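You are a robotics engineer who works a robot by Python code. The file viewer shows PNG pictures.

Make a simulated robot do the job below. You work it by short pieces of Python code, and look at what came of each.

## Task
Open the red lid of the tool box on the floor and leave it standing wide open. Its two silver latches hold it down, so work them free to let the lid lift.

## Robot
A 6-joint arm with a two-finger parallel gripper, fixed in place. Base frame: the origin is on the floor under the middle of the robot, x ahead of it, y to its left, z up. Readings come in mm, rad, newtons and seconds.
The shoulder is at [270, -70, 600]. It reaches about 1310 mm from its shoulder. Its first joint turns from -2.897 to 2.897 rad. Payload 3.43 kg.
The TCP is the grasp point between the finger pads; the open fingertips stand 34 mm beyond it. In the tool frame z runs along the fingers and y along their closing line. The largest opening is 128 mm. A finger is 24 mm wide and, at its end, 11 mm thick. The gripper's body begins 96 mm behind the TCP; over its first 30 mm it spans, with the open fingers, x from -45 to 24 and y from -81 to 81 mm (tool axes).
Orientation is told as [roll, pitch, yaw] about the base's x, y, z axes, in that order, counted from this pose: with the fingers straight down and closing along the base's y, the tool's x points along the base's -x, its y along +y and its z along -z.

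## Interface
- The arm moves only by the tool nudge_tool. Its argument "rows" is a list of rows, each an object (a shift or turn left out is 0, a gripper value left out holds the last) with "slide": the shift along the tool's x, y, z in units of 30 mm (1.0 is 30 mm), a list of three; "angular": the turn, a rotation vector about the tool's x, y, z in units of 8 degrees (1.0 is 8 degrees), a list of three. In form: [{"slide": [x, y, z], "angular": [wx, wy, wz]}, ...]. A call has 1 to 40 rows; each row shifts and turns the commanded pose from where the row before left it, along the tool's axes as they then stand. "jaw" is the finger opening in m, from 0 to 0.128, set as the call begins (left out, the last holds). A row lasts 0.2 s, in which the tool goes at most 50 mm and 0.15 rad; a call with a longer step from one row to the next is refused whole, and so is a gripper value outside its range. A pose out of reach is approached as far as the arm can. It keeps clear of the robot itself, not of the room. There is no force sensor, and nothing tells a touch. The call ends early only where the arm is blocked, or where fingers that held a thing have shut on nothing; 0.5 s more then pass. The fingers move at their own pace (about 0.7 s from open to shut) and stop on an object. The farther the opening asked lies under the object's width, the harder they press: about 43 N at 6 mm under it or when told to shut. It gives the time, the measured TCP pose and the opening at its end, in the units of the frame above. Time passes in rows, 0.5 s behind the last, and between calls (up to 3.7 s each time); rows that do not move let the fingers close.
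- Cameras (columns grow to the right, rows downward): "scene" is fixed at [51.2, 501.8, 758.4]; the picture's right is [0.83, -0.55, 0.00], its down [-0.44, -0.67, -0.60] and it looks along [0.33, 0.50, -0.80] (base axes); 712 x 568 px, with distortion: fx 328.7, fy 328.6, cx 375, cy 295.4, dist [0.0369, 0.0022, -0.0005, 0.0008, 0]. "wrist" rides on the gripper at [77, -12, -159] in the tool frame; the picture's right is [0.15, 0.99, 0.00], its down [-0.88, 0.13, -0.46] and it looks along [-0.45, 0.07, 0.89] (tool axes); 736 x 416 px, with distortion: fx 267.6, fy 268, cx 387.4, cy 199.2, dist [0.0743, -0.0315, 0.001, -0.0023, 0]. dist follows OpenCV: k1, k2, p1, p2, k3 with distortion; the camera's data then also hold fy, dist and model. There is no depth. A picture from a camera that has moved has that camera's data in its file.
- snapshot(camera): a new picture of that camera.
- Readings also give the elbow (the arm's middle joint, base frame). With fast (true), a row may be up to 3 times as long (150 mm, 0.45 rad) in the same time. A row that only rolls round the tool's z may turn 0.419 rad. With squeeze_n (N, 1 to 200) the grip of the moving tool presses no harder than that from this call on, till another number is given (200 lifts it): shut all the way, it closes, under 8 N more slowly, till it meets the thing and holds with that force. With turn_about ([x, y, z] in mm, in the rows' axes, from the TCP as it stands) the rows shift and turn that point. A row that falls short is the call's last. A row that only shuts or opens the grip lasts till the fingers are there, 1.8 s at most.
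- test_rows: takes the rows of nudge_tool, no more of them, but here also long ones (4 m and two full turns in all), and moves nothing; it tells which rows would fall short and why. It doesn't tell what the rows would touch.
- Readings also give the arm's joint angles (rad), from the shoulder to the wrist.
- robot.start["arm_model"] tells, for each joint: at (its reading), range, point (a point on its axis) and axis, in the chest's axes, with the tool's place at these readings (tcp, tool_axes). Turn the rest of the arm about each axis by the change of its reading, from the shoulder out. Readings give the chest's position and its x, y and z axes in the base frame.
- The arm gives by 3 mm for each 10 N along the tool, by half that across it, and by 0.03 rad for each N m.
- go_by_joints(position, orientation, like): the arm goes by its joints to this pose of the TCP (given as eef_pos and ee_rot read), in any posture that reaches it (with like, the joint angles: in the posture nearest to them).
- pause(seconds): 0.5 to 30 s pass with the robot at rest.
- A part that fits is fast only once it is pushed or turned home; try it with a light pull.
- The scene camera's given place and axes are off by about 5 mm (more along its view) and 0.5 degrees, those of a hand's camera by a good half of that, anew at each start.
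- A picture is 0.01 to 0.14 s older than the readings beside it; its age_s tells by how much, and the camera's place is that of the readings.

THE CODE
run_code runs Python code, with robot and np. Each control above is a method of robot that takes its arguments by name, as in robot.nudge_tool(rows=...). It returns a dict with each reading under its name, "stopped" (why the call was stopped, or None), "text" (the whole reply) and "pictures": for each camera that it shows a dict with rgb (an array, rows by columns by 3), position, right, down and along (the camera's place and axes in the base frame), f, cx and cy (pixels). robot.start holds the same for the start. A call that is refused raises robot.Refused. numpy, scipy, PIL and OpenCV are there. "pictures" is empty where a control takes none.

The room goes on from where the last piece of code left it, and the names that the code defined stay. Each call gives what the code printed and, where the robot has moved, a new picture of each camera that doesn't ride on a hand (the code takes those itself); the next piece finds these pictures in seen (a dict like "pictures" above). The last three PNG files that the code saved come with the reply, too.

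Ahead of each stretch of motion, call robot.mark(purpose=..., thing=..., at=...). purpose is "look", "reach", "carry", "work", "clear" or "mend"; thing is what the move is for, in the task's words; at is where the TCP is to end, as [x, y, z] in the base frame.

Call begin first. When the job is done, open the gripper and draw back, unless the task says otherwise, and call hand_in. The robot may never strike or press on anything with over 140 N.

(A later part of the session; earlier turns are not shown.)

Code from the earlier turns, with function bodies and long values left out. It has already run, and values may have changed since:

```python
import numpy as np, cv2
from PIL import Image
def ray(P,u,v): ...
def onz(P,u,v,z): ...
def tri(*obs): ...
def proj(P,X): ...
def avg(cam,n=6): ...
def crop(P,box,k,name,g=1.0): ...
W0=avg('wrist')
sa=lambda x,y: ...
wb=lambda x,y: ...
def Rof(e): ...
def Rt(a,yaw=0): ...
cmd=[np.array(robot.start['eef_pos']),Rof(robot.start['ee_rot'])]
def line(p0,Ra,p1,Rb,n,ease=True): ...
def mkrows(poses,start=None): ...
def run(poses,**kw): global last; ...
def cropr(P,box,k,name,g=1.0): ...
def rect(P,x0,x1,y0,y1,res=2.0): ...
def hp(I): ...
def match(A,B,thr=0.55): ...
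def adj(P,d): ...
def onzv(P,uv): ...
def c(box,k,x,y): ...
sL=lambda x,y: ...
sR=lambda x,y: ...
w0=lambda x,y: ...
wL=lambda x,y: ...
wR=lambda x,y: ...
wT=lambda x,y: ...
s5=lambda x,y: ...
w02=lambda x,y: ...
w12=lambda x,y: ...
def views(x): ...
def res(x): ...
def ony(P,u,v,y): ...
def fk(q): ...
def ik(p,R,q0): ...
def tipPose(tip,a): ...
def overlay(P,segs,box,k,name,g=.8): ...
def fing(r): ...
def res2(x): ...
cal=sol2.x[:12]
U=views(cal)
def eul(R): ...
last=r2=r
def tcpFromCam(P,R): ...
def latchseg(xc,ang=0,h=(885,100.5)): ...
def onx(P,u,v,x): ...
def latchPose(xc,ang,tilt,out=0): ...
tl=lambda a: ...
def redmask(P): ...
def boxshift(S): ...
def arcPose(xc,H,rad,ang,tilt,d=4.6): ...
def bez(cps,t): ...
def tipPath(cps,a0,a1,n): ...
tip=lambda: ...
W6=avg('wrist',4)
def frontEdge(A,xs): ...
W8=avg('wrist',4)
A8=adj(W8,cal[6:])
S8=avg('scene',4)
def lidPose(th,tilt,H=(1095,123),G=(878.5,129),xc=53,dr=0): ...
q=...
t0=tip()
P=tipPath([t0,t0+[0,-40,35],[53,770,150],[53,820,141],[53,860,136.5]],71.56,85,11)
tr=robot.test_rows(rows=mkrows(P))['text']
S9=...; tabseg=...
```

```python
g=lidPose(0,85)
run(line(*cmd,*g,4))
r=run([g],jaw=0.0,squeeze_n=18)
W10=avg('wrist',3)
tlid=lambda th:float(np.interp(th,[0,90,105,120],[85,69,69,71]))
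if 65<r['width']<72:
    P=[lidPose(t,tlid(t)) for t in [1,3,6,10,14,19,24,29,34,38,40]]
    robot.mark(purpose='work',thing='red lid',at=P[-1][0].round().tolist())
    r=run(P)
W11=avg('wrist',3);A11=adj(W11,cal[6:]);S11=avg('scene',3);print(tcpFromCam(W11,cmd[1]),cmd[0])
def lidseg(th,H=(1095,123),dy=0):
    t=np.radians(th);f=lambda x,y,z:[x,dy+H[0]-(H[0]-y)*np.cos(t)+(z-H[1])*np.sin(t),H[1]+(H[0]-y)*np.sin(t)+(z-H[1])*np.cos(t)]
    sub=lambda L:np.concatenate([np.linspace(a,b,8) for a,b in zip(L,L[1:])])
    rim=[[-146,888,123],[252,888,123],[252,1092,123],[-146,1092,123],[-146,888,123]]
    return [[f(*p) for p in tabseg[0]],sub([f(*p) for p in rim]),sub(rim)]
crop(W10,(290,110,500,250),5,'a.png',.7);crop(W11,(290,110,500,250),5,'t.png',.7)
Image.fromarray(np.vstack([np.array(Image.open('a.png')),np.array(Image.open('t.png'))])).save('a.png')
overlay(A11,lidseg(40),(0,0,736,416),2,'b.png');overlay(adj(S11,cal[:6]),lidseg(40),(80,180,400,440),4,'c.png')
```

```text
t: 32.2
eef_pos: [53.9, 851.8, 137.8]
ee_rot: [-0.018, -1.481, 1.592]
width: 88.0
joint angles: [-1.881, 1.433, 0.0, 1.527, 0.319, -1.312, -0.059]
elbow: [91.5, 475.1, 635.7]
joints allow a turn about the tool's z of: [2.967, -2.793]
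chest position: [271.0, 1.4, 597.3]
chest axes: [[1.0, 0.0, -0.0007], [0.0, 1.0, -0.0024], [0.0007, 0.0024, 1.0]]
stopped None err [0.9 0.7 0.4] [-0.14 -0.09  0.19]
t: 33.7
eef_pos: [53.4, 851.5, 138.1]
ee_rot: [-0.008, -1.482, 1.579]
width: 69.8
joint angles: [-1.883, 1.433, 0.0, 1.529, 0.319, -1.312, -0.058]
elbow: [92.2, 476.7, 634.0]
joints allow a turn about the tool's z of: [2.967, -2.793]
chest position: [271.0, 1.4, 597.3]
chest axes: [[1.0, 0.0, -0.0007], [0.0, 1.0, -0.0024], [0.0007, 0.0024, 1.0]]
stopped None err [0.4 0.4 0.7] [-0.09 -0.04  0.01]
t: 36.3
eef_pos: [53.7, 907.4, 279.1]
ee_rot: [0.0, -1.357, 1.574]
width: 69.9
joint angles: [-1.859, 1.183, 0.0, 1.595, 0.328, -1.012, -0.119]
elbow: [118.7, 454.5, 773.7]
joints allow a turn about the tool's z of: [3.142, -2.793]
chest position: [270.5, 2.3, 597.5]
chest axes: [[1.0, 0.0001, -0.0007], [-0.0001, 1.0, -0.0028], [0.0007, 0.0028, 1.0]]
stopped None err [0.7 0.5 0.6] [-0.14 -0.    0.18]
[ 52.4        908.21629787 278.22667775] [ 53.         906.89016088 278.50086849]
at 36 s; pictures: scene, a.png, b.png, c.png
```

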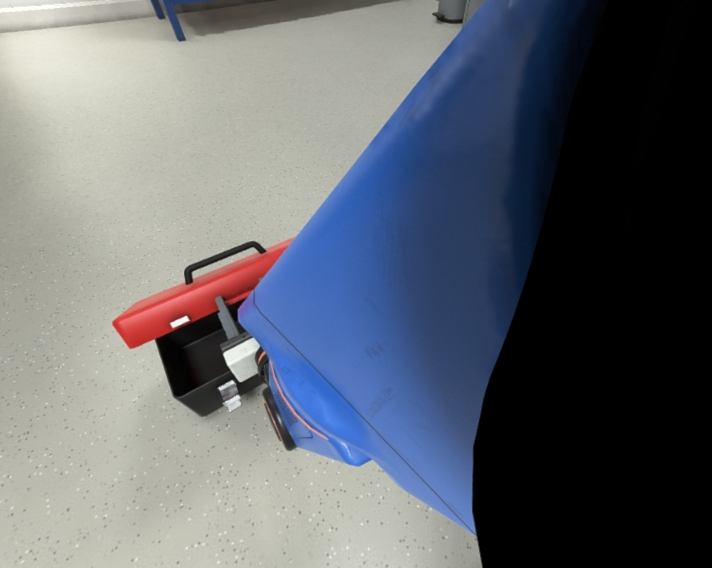

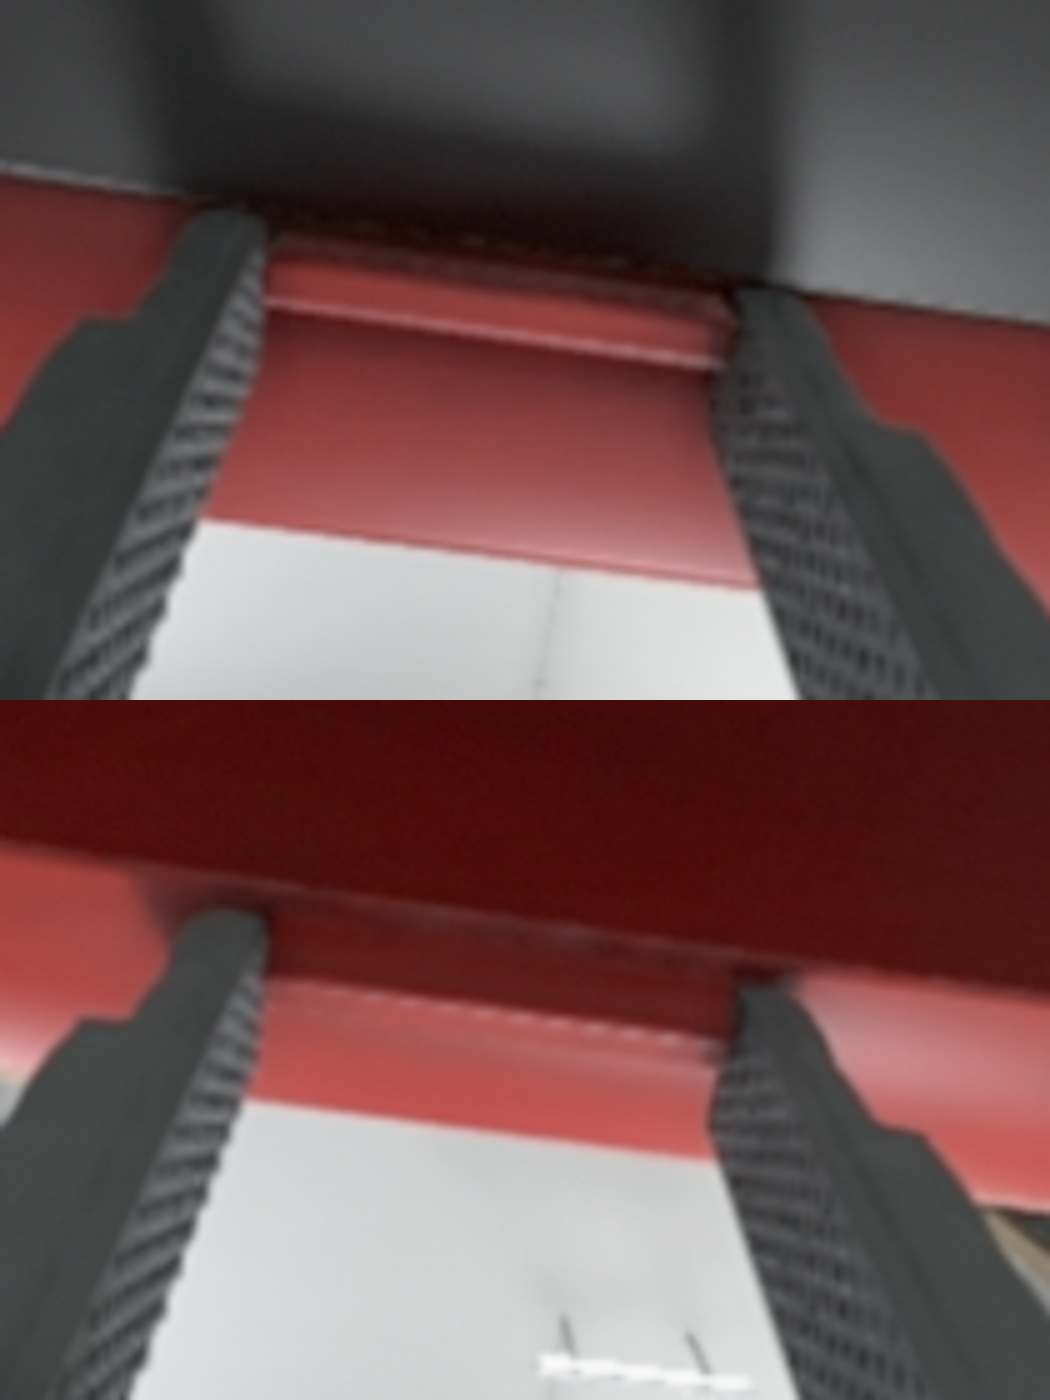

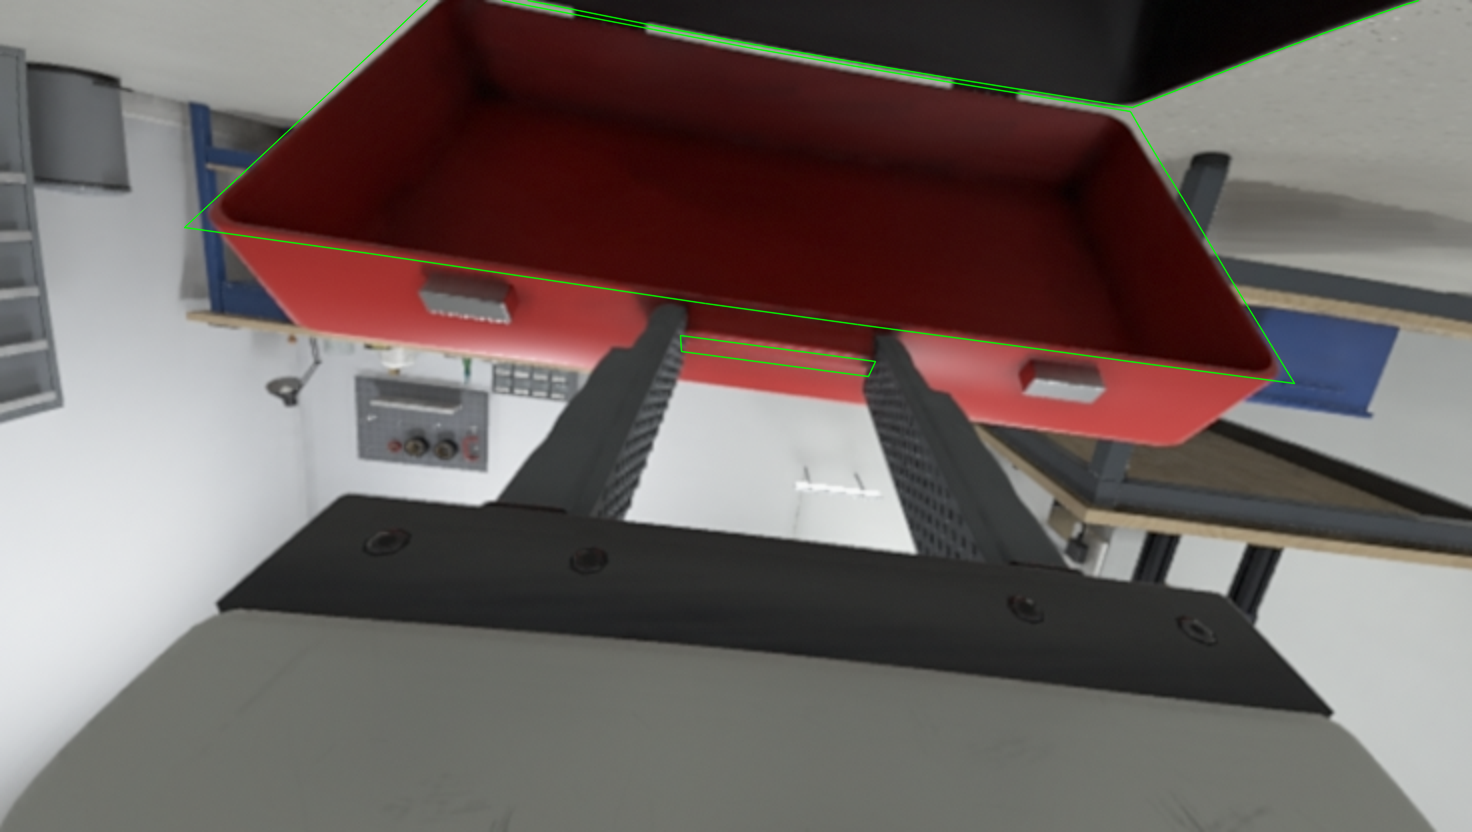

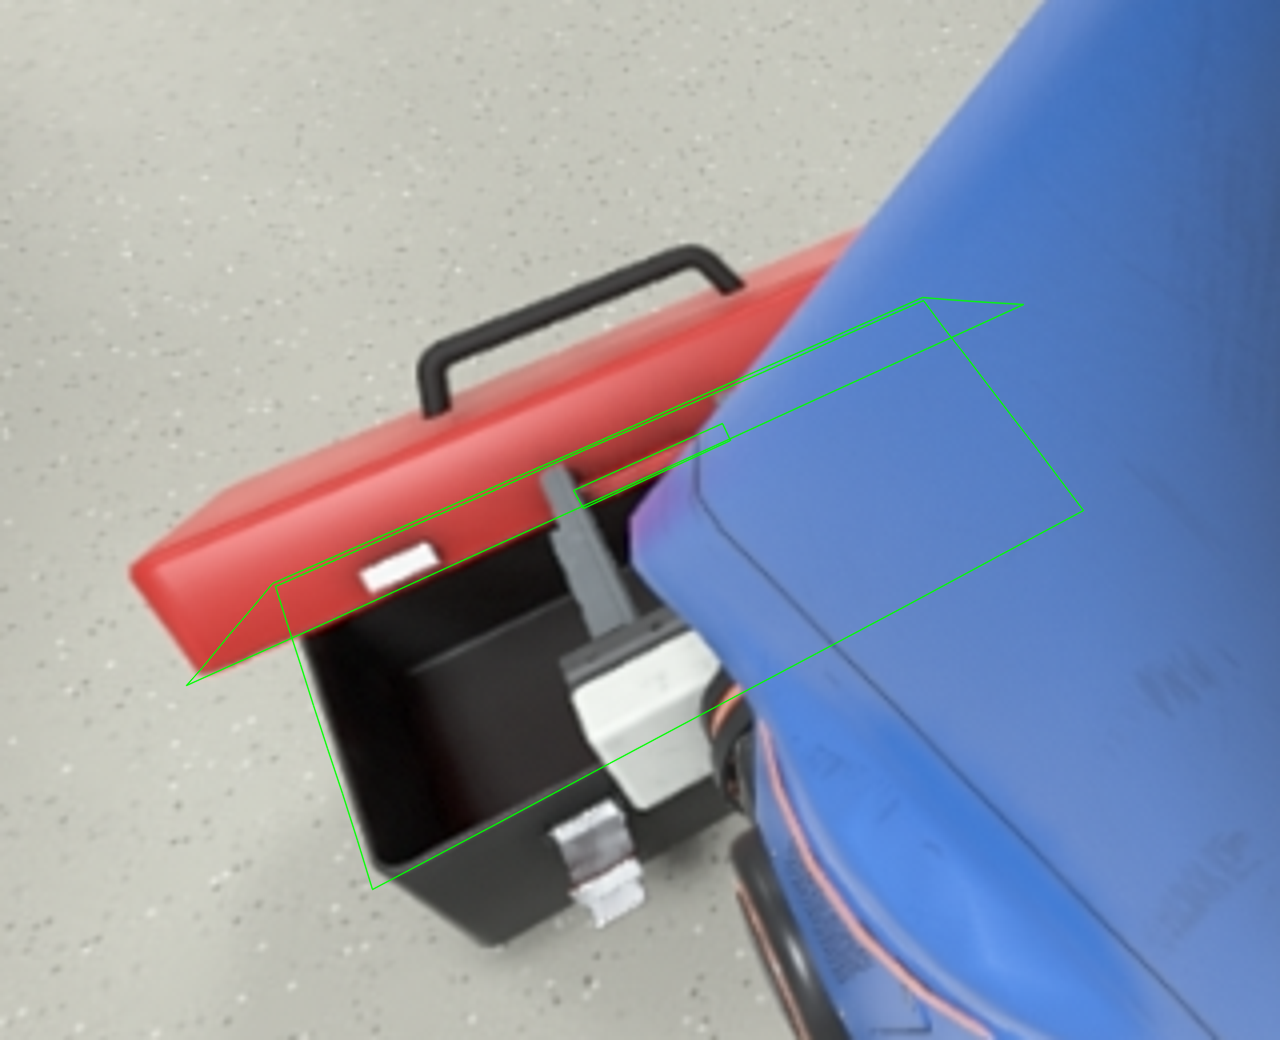

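```python
def bodyshift(Sa,Sb):
    A=U['S0']
    for (u,v,z) in [(202,413,0),(233,404,100),(349,333,0),(331,347,100)]:
        a=np.asarray(Sa['rgb'],np.float32)[...,1];b=np.asarray(Sb['rgb'],np.float32)[...,1];h=8;s=10
        m=cv2.matchTemplate(b[v-h-s:v+h+s+1,u-h-s:u+h+s+1].copy(),a[v-h:v+h+1,u-h:u+h+1].copy(),cv2.TM_CCOEFF_NORMED)
        _,mx,_,(x,y)=cv2.minMaxLoc(m)
        if x in(0,2*s) or y in(0,2*s) or mx<.85:continue
        du=.5*(m[y,x-1]-m[y,x+1])/(m[y,x-1]-2*mx+m[y,x+1]);dv=.5*(m[y-1,x]-m[y+1,x])/(m[y-1,x]-2*mx+m[y+1,x])
        p=onz(A,u,v,z);q=onz(A,u+x+du-s,v+y+dv-s,z);print(p.round(0),(q-p).round(1),round(mx,2))
bodyshift(S9,S11)
crop(W11,(300,0,600,80),5,'a.png',.5)
for y in(1090,1095):print(ony(A11,400,26.5,y),ony(A11,400,30.5,y))
```

```text
[-136.  901.    0.] [ 0.6  1.7 -0. ] 1.0
[-57. 831. 100.] [0.9 1.2 0. ] 0.94
[  53.8 1090.   124.5] [  53.2 1090.   128.3]
[  53.6 1095.   122.9] [  53.  1095.   126.8]
at 36 s; pictures: a.png
```

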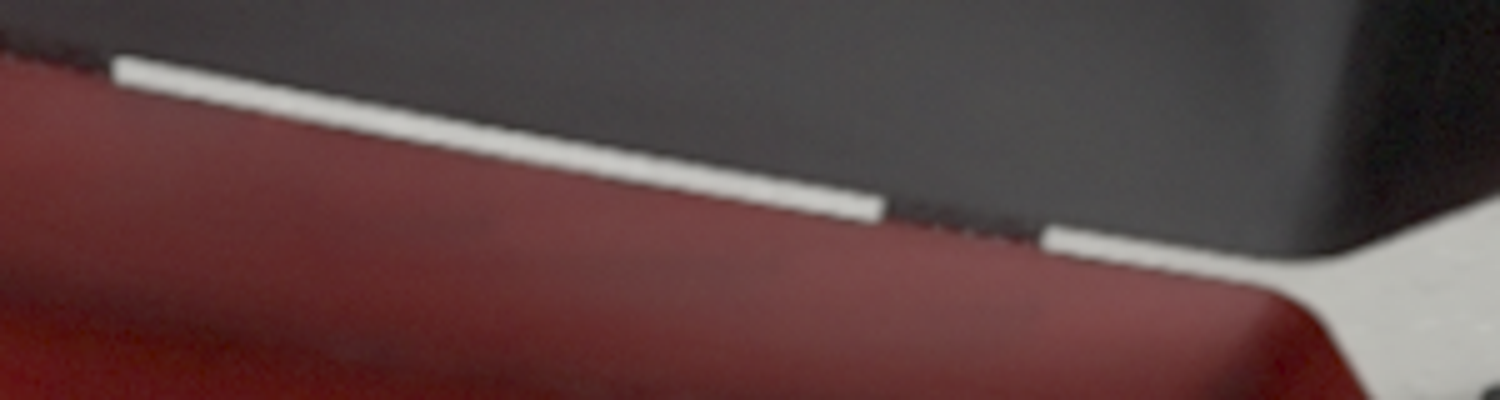

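```python
P=[lidPose(t,tlid(t)) for t in [42,46,51,56,61,66,71,76,81,86,90,94,96]]
tr=robot.test_rows(rows=mkrows(P))['text'];print(tr)
if 'every row' in tr:
    robot.mark(purpose='work',thing='red lid',at=P[-1][0].round().tolist())
    r=run(P)
W12=avg('wrist',3);A12=adj(W12,cal[6:]);S12=avg('scene',3);print(tcpFromCam(W12,cmd[1]),cmd[0]);bodyshift(S9,S12)
crop(W12,(290,110,500,250),5,'a.png',.7)
overlay(A12,lidseg(96)[:1]+[lidseg(96)[1][:8]],(0,0,736,416),2,'b.png');overlay(adj(S12,cal[:6]),lidseg(96),(60,120,400,440),3,'c.png')
```

```text
every row is in reach
t: 39.4
eef_pos: [52.1, 1100.7, 356.9]
ee_rot: [0.0, -1.207, 1.574]
width: 69.9
joint angles: [-1.799, 1.264, 0.0, 1.009, 0.578, -0.393, -0.463]
elbow: [146.3, 477.2, 730.0]
joints allow a turn about the tool's z of: [3.491, -2.443]
chest position: [270.5, 2.1, 597.5]
chest axes: [[1.0, 0.0001, -0.0007], [-0.0001, 1.0, -0.0024], [0.0007, 0.0024, 1.0]]
stopped None err [-0.9  1.1  3.6] [0.16 0.   0.18]
[  52.7        1102.93361993  355.00518886] [  53.         1099.60749943  353.32260471]
[-136.  901.    0.] [0.4 4.5 0. ] 1.0
[-57. 831. 100.] [0.1 4.7 0. ] 0.93
[245. 894.   0.] [0.5 4.8 0. ] 0.99
at 39 s; pictures: scene, a.png, b.png, c.png
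```

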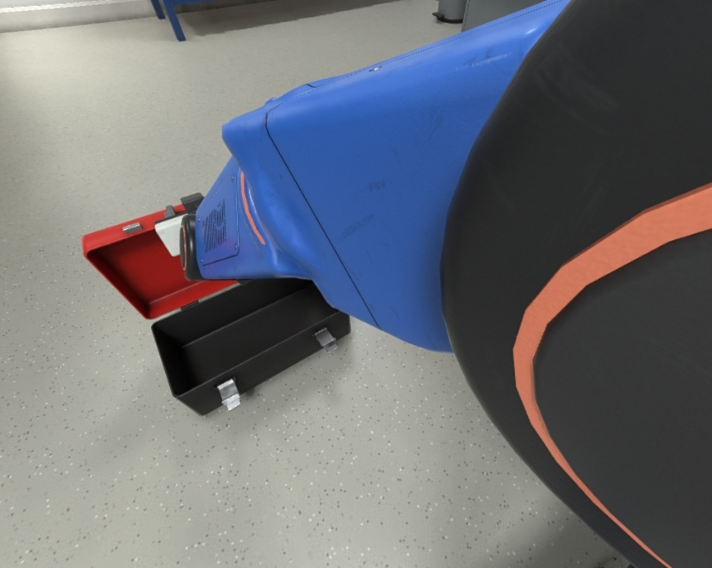

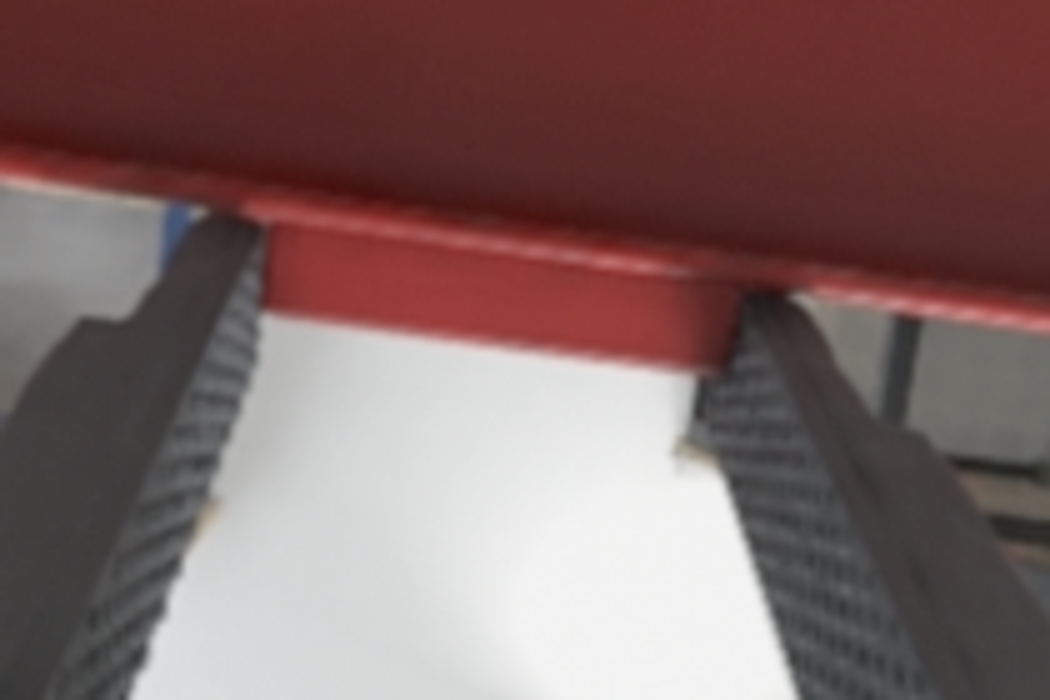

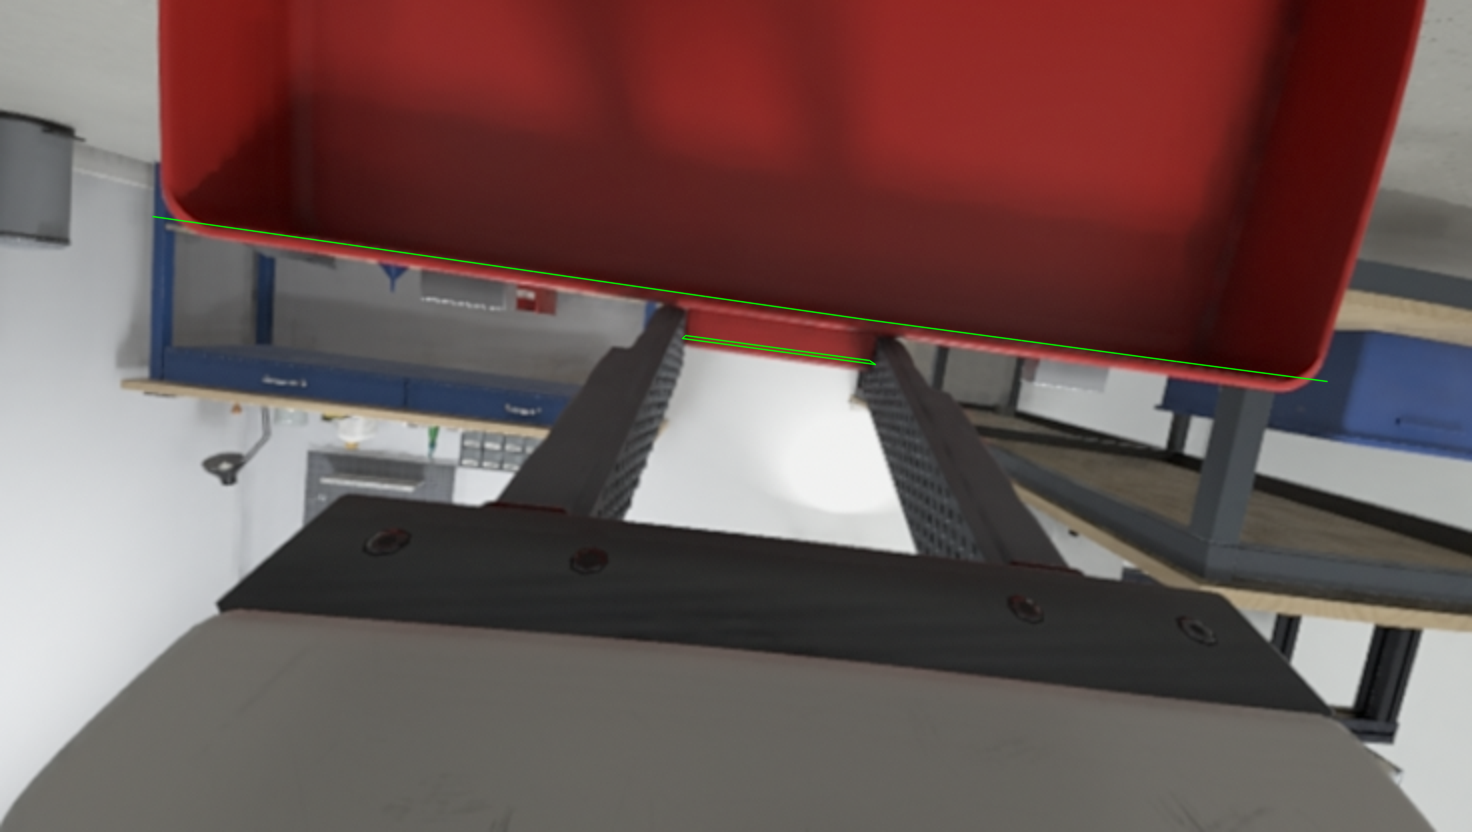

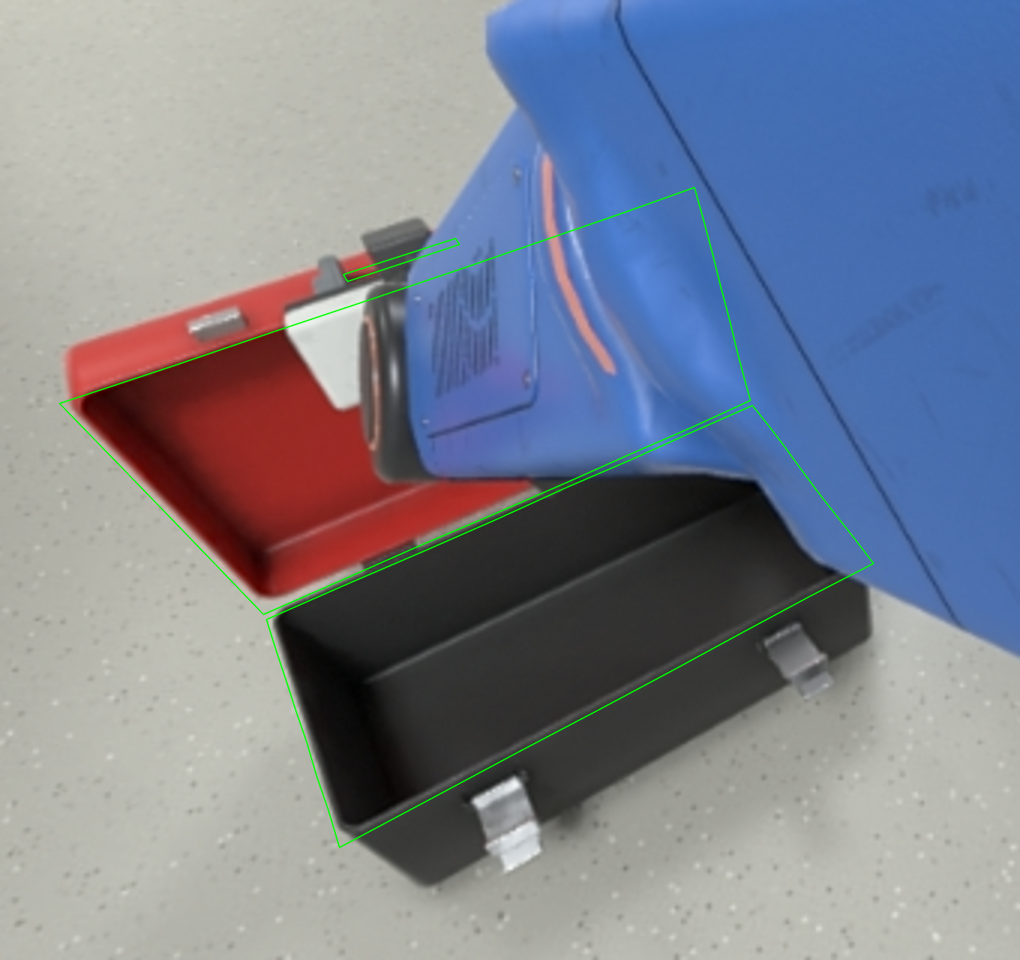

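```python
lp=lambda t:lidPose(t,tlid(t),H=(1102.5,123),G=(883,129))
print(lp(94)[0],cmd[0])
P=[lp(t) for t in [96,98.5,101,103,104]]
robot.mark(purpose='work',thing='red lid',at=P[-1][0].round().tolist())
r=run(P,squeeze_n=8)
W13=avg('wrist',3);A13=adj(W13,cal[6:]);S13=avg('scene',3);print(tcpFromCam(W13,cmd[1]),cmd[0]);bodyshift(S9,S13)
crop(W13,(290,110,500,250),5,'a.png',.7)
overlay(adj(S13,cal[:6]),lidseg(104,(1098,123),4.5),(60,120,400,440),3,'c.png')
```

```text
[  53.         1099.80688604  357.18255534] [  53.         1099.60749943  353.32260471]
t: 40.7
eef_pos: [53.4, 1137.3, 348.9]
ee_rot: [0.003, -1.203, 1.57]
width: 69.9
joint angles: [-1.791, 1.347, 0.0, 0.824, 0.74, -0.304, -0.637]
elbow: [144.0, 483.4, 683.7]
joints allow a turn about the tool's z of: [3.665, -2.269]
chest position: [270.6, 2.4, 597.5]
chest axes: [[1.0, -0.0001, -0.0008], [0.0001, 1.0, -0.003], [0.0008, 0.003, 1.0]]
stopped None err [ 0.4 -0.1 -1.3] [-0.07  0.06  0.11]
[  53.1        1138.53361993  348.70518886] [  53.         1137.4335862   350.16416569]
[-136.  901.    0.] [1.  4.7 0. ] 1.0
[-57. 831. 100.] [0.3 4.6 0. ] 0.92
at 41 s; pictures: scene, a.png, c.png
```

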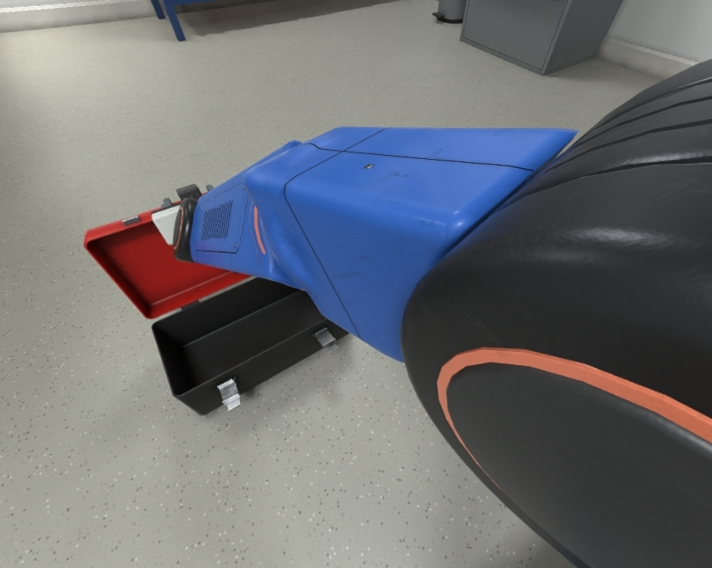

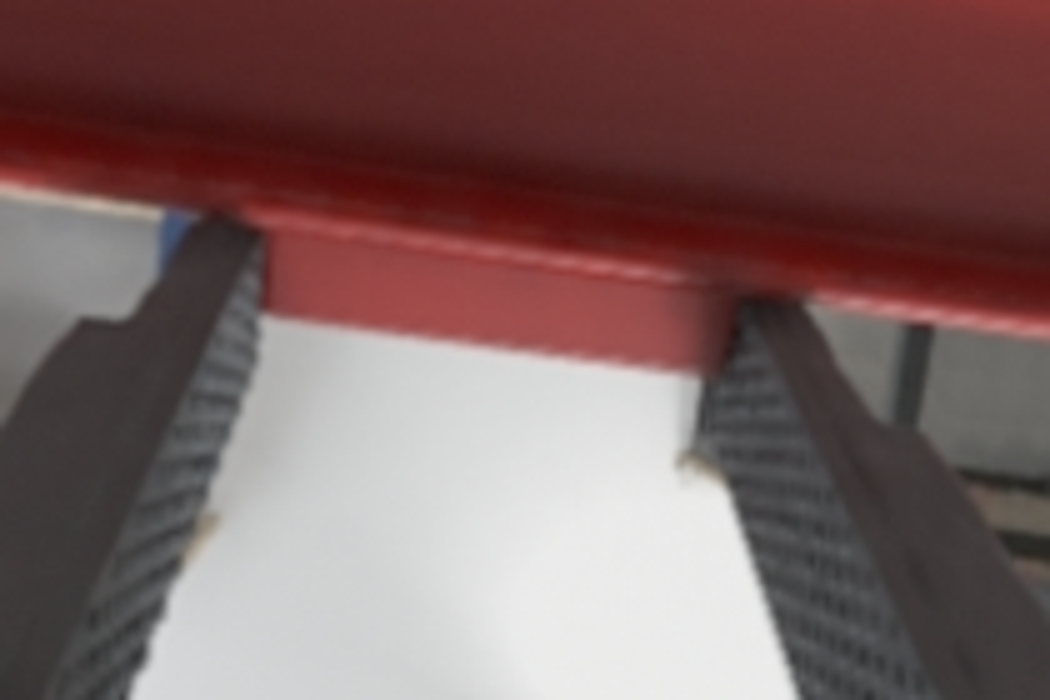

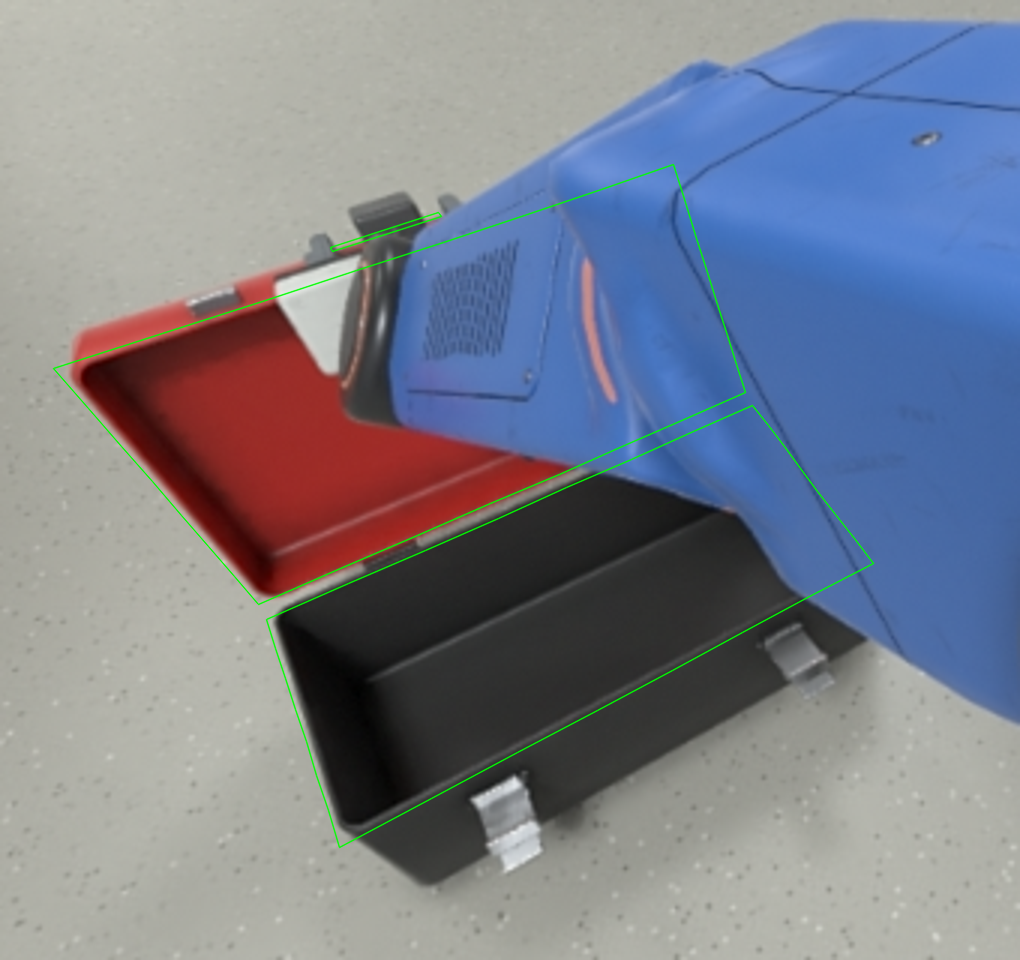

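```python
robot.mark(purpose='clear',thing='red lid',at=cmd[0].round().tolist())
r=run([tuple(cmd)],jaw=0.1)
W14=avg('wrist',3);A14=adj(W14,cal[6:]);S14=avg('scene',3);bodyshift(S9,S14)
overlay(A14,[lidseg(t,(1098,123),4.5)[0] for t in(105,110,115,120)],(290,90,500,250),5,'a.png',.7)
```

```text
t: 41.4
eef_pos: [53.5, 1137.4, 349.3]
ee_rot: [0.003, -1.205, 1.57]
width: 100.1
joint angles: [-1.791, 1.349, 0.0, 0.822, 0.737, -0.305, -0.634]
elbow: [146.5, 483.0, 680.5]
joints allow a turn about the tool's z of: [3.665, -2.269]
chest position: [270.6, 2.3, 597.5]
chest axes: [[1.0, 0.0, -0.0008], [0.0, 1.0, -0.0029], [0.0008, 0.0029, 1.0]]
stopped None err [ 0.5 -0.  -0.9] [0.04 0.06 0.11]
[-136.  901.    0.] [ 1.5  5.1 -0. ] 0.99
[-57. 831. 100.] [0.2 5.2 0. ] 0.9
at 41 s; pictures: scene, a.png
```

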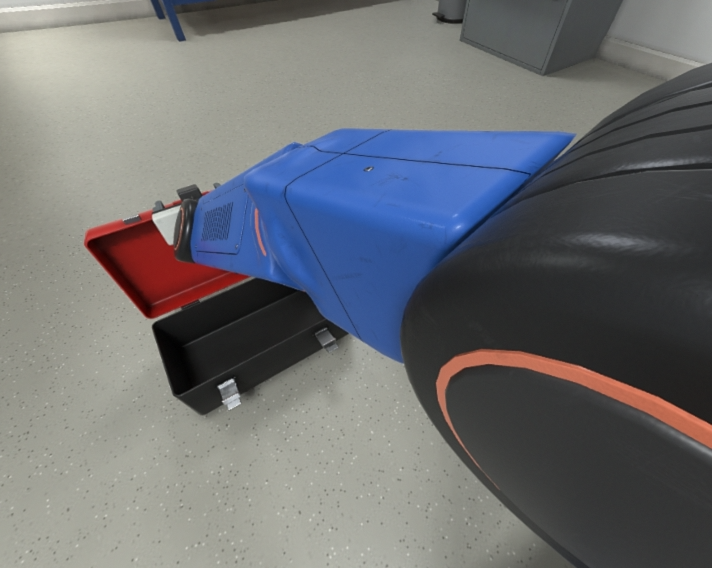

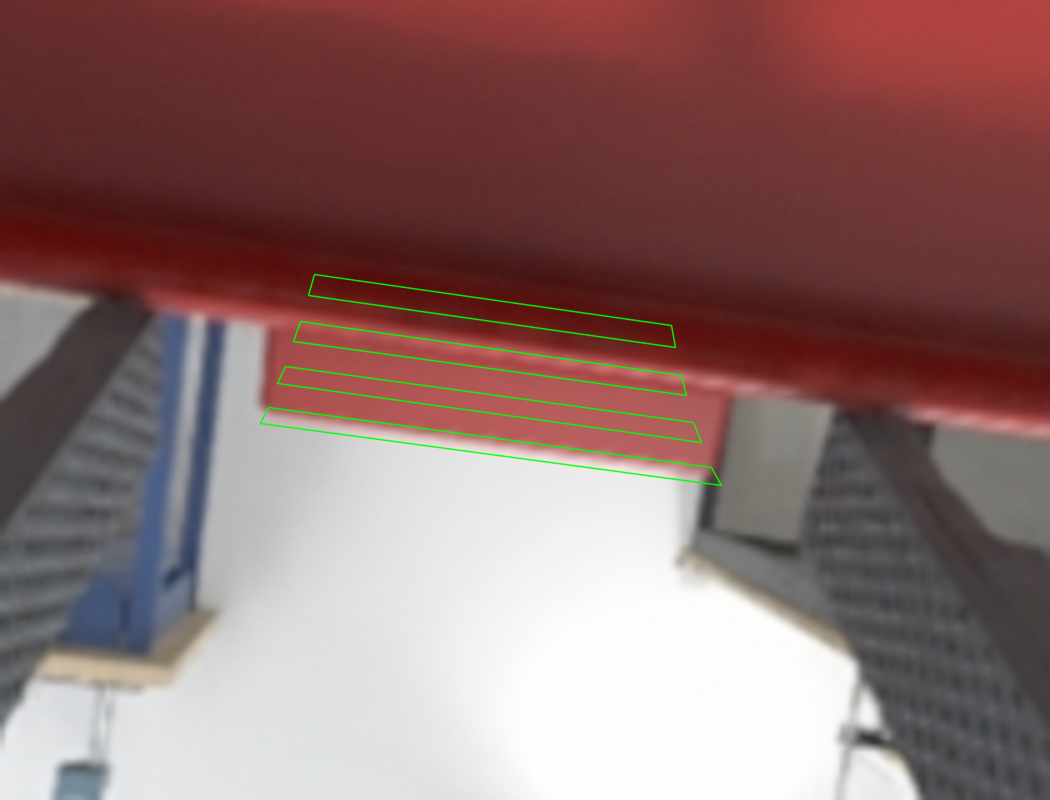

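```python
t0=tip();P=tipPath([t0,t0+[0,-55,40],[130,960,450]],69,65,10)
tr=robot.test_rows(rows=mkrows(P))['text'];print(tr)
if 'every row' in tr:
    robot.mark(purpose='clear',thing='red lid',at=P[-1][0].round().tolist())
    r=run(P)
W15=avg('wrist',3);A15=adj(W15,cal[6:]);S15=avg('scene',3);bodyshift(S9,S15)
overlay(A15,[lidseg(105,(1098,123),4.5)[0]],(0,0,736,416),2,'a.png',.8)
```

```text
every row is in reach
t: 43.9
eef_pos: [129.5, 931.8, 464.5]
ee_rot: [-0.003, -1.137, 1.574]
width: 100.1
joint angles: [-1.751, 0.857, 0.0, 1.656, 0.326, -0.529, -0.211]
elbow: [186.6, 385.1, 941.3]
joints allow a turn about the tool's z of: [3.142, -2.793]
chest position: [270.6, 2.0, 597.4]
chest axes: [[1.0, 0.0001, -0.0009], [-0.0001, 1.0, -0.0023], [0.0009, 0.0023, 1.0]]
stopped None err [-0.5  2.6  0.1] [ 0.15 -0.07  0.03]
[-136.  901.    0.] [1.5 5.1 0. ] 0.99
[-57. 831. 100.] [0.2 5.1 0. ] 0.9
[245. 894.   0.] [2. 5. 0.] 0.99
at 44 s; pictures: scene, a.png
```

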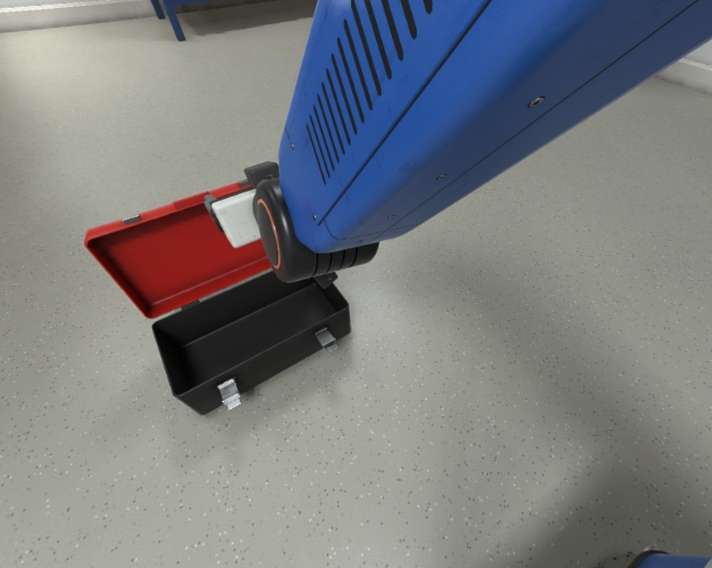

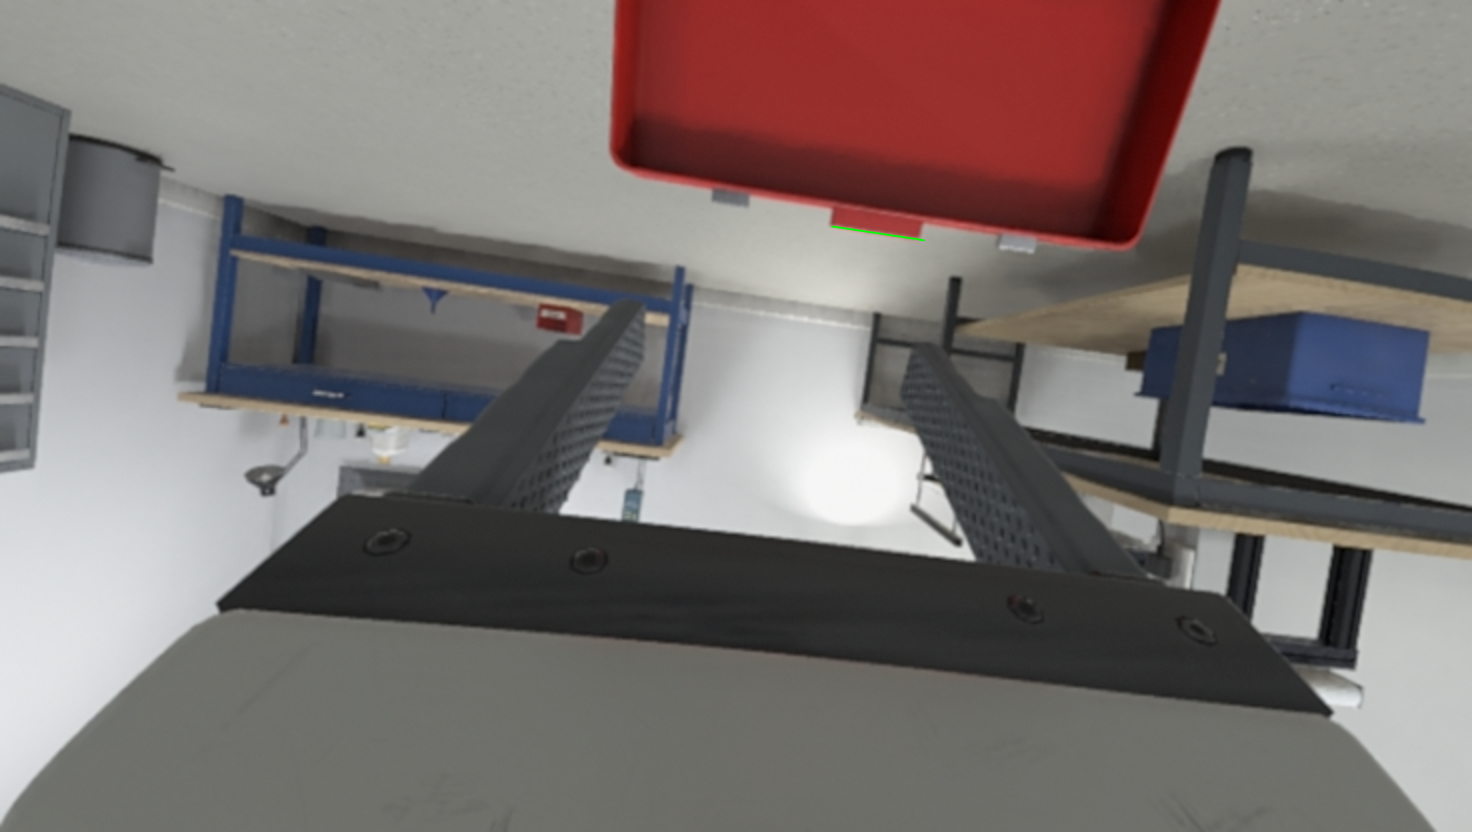

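Request:
hand_in()

```text
Handed in.
```

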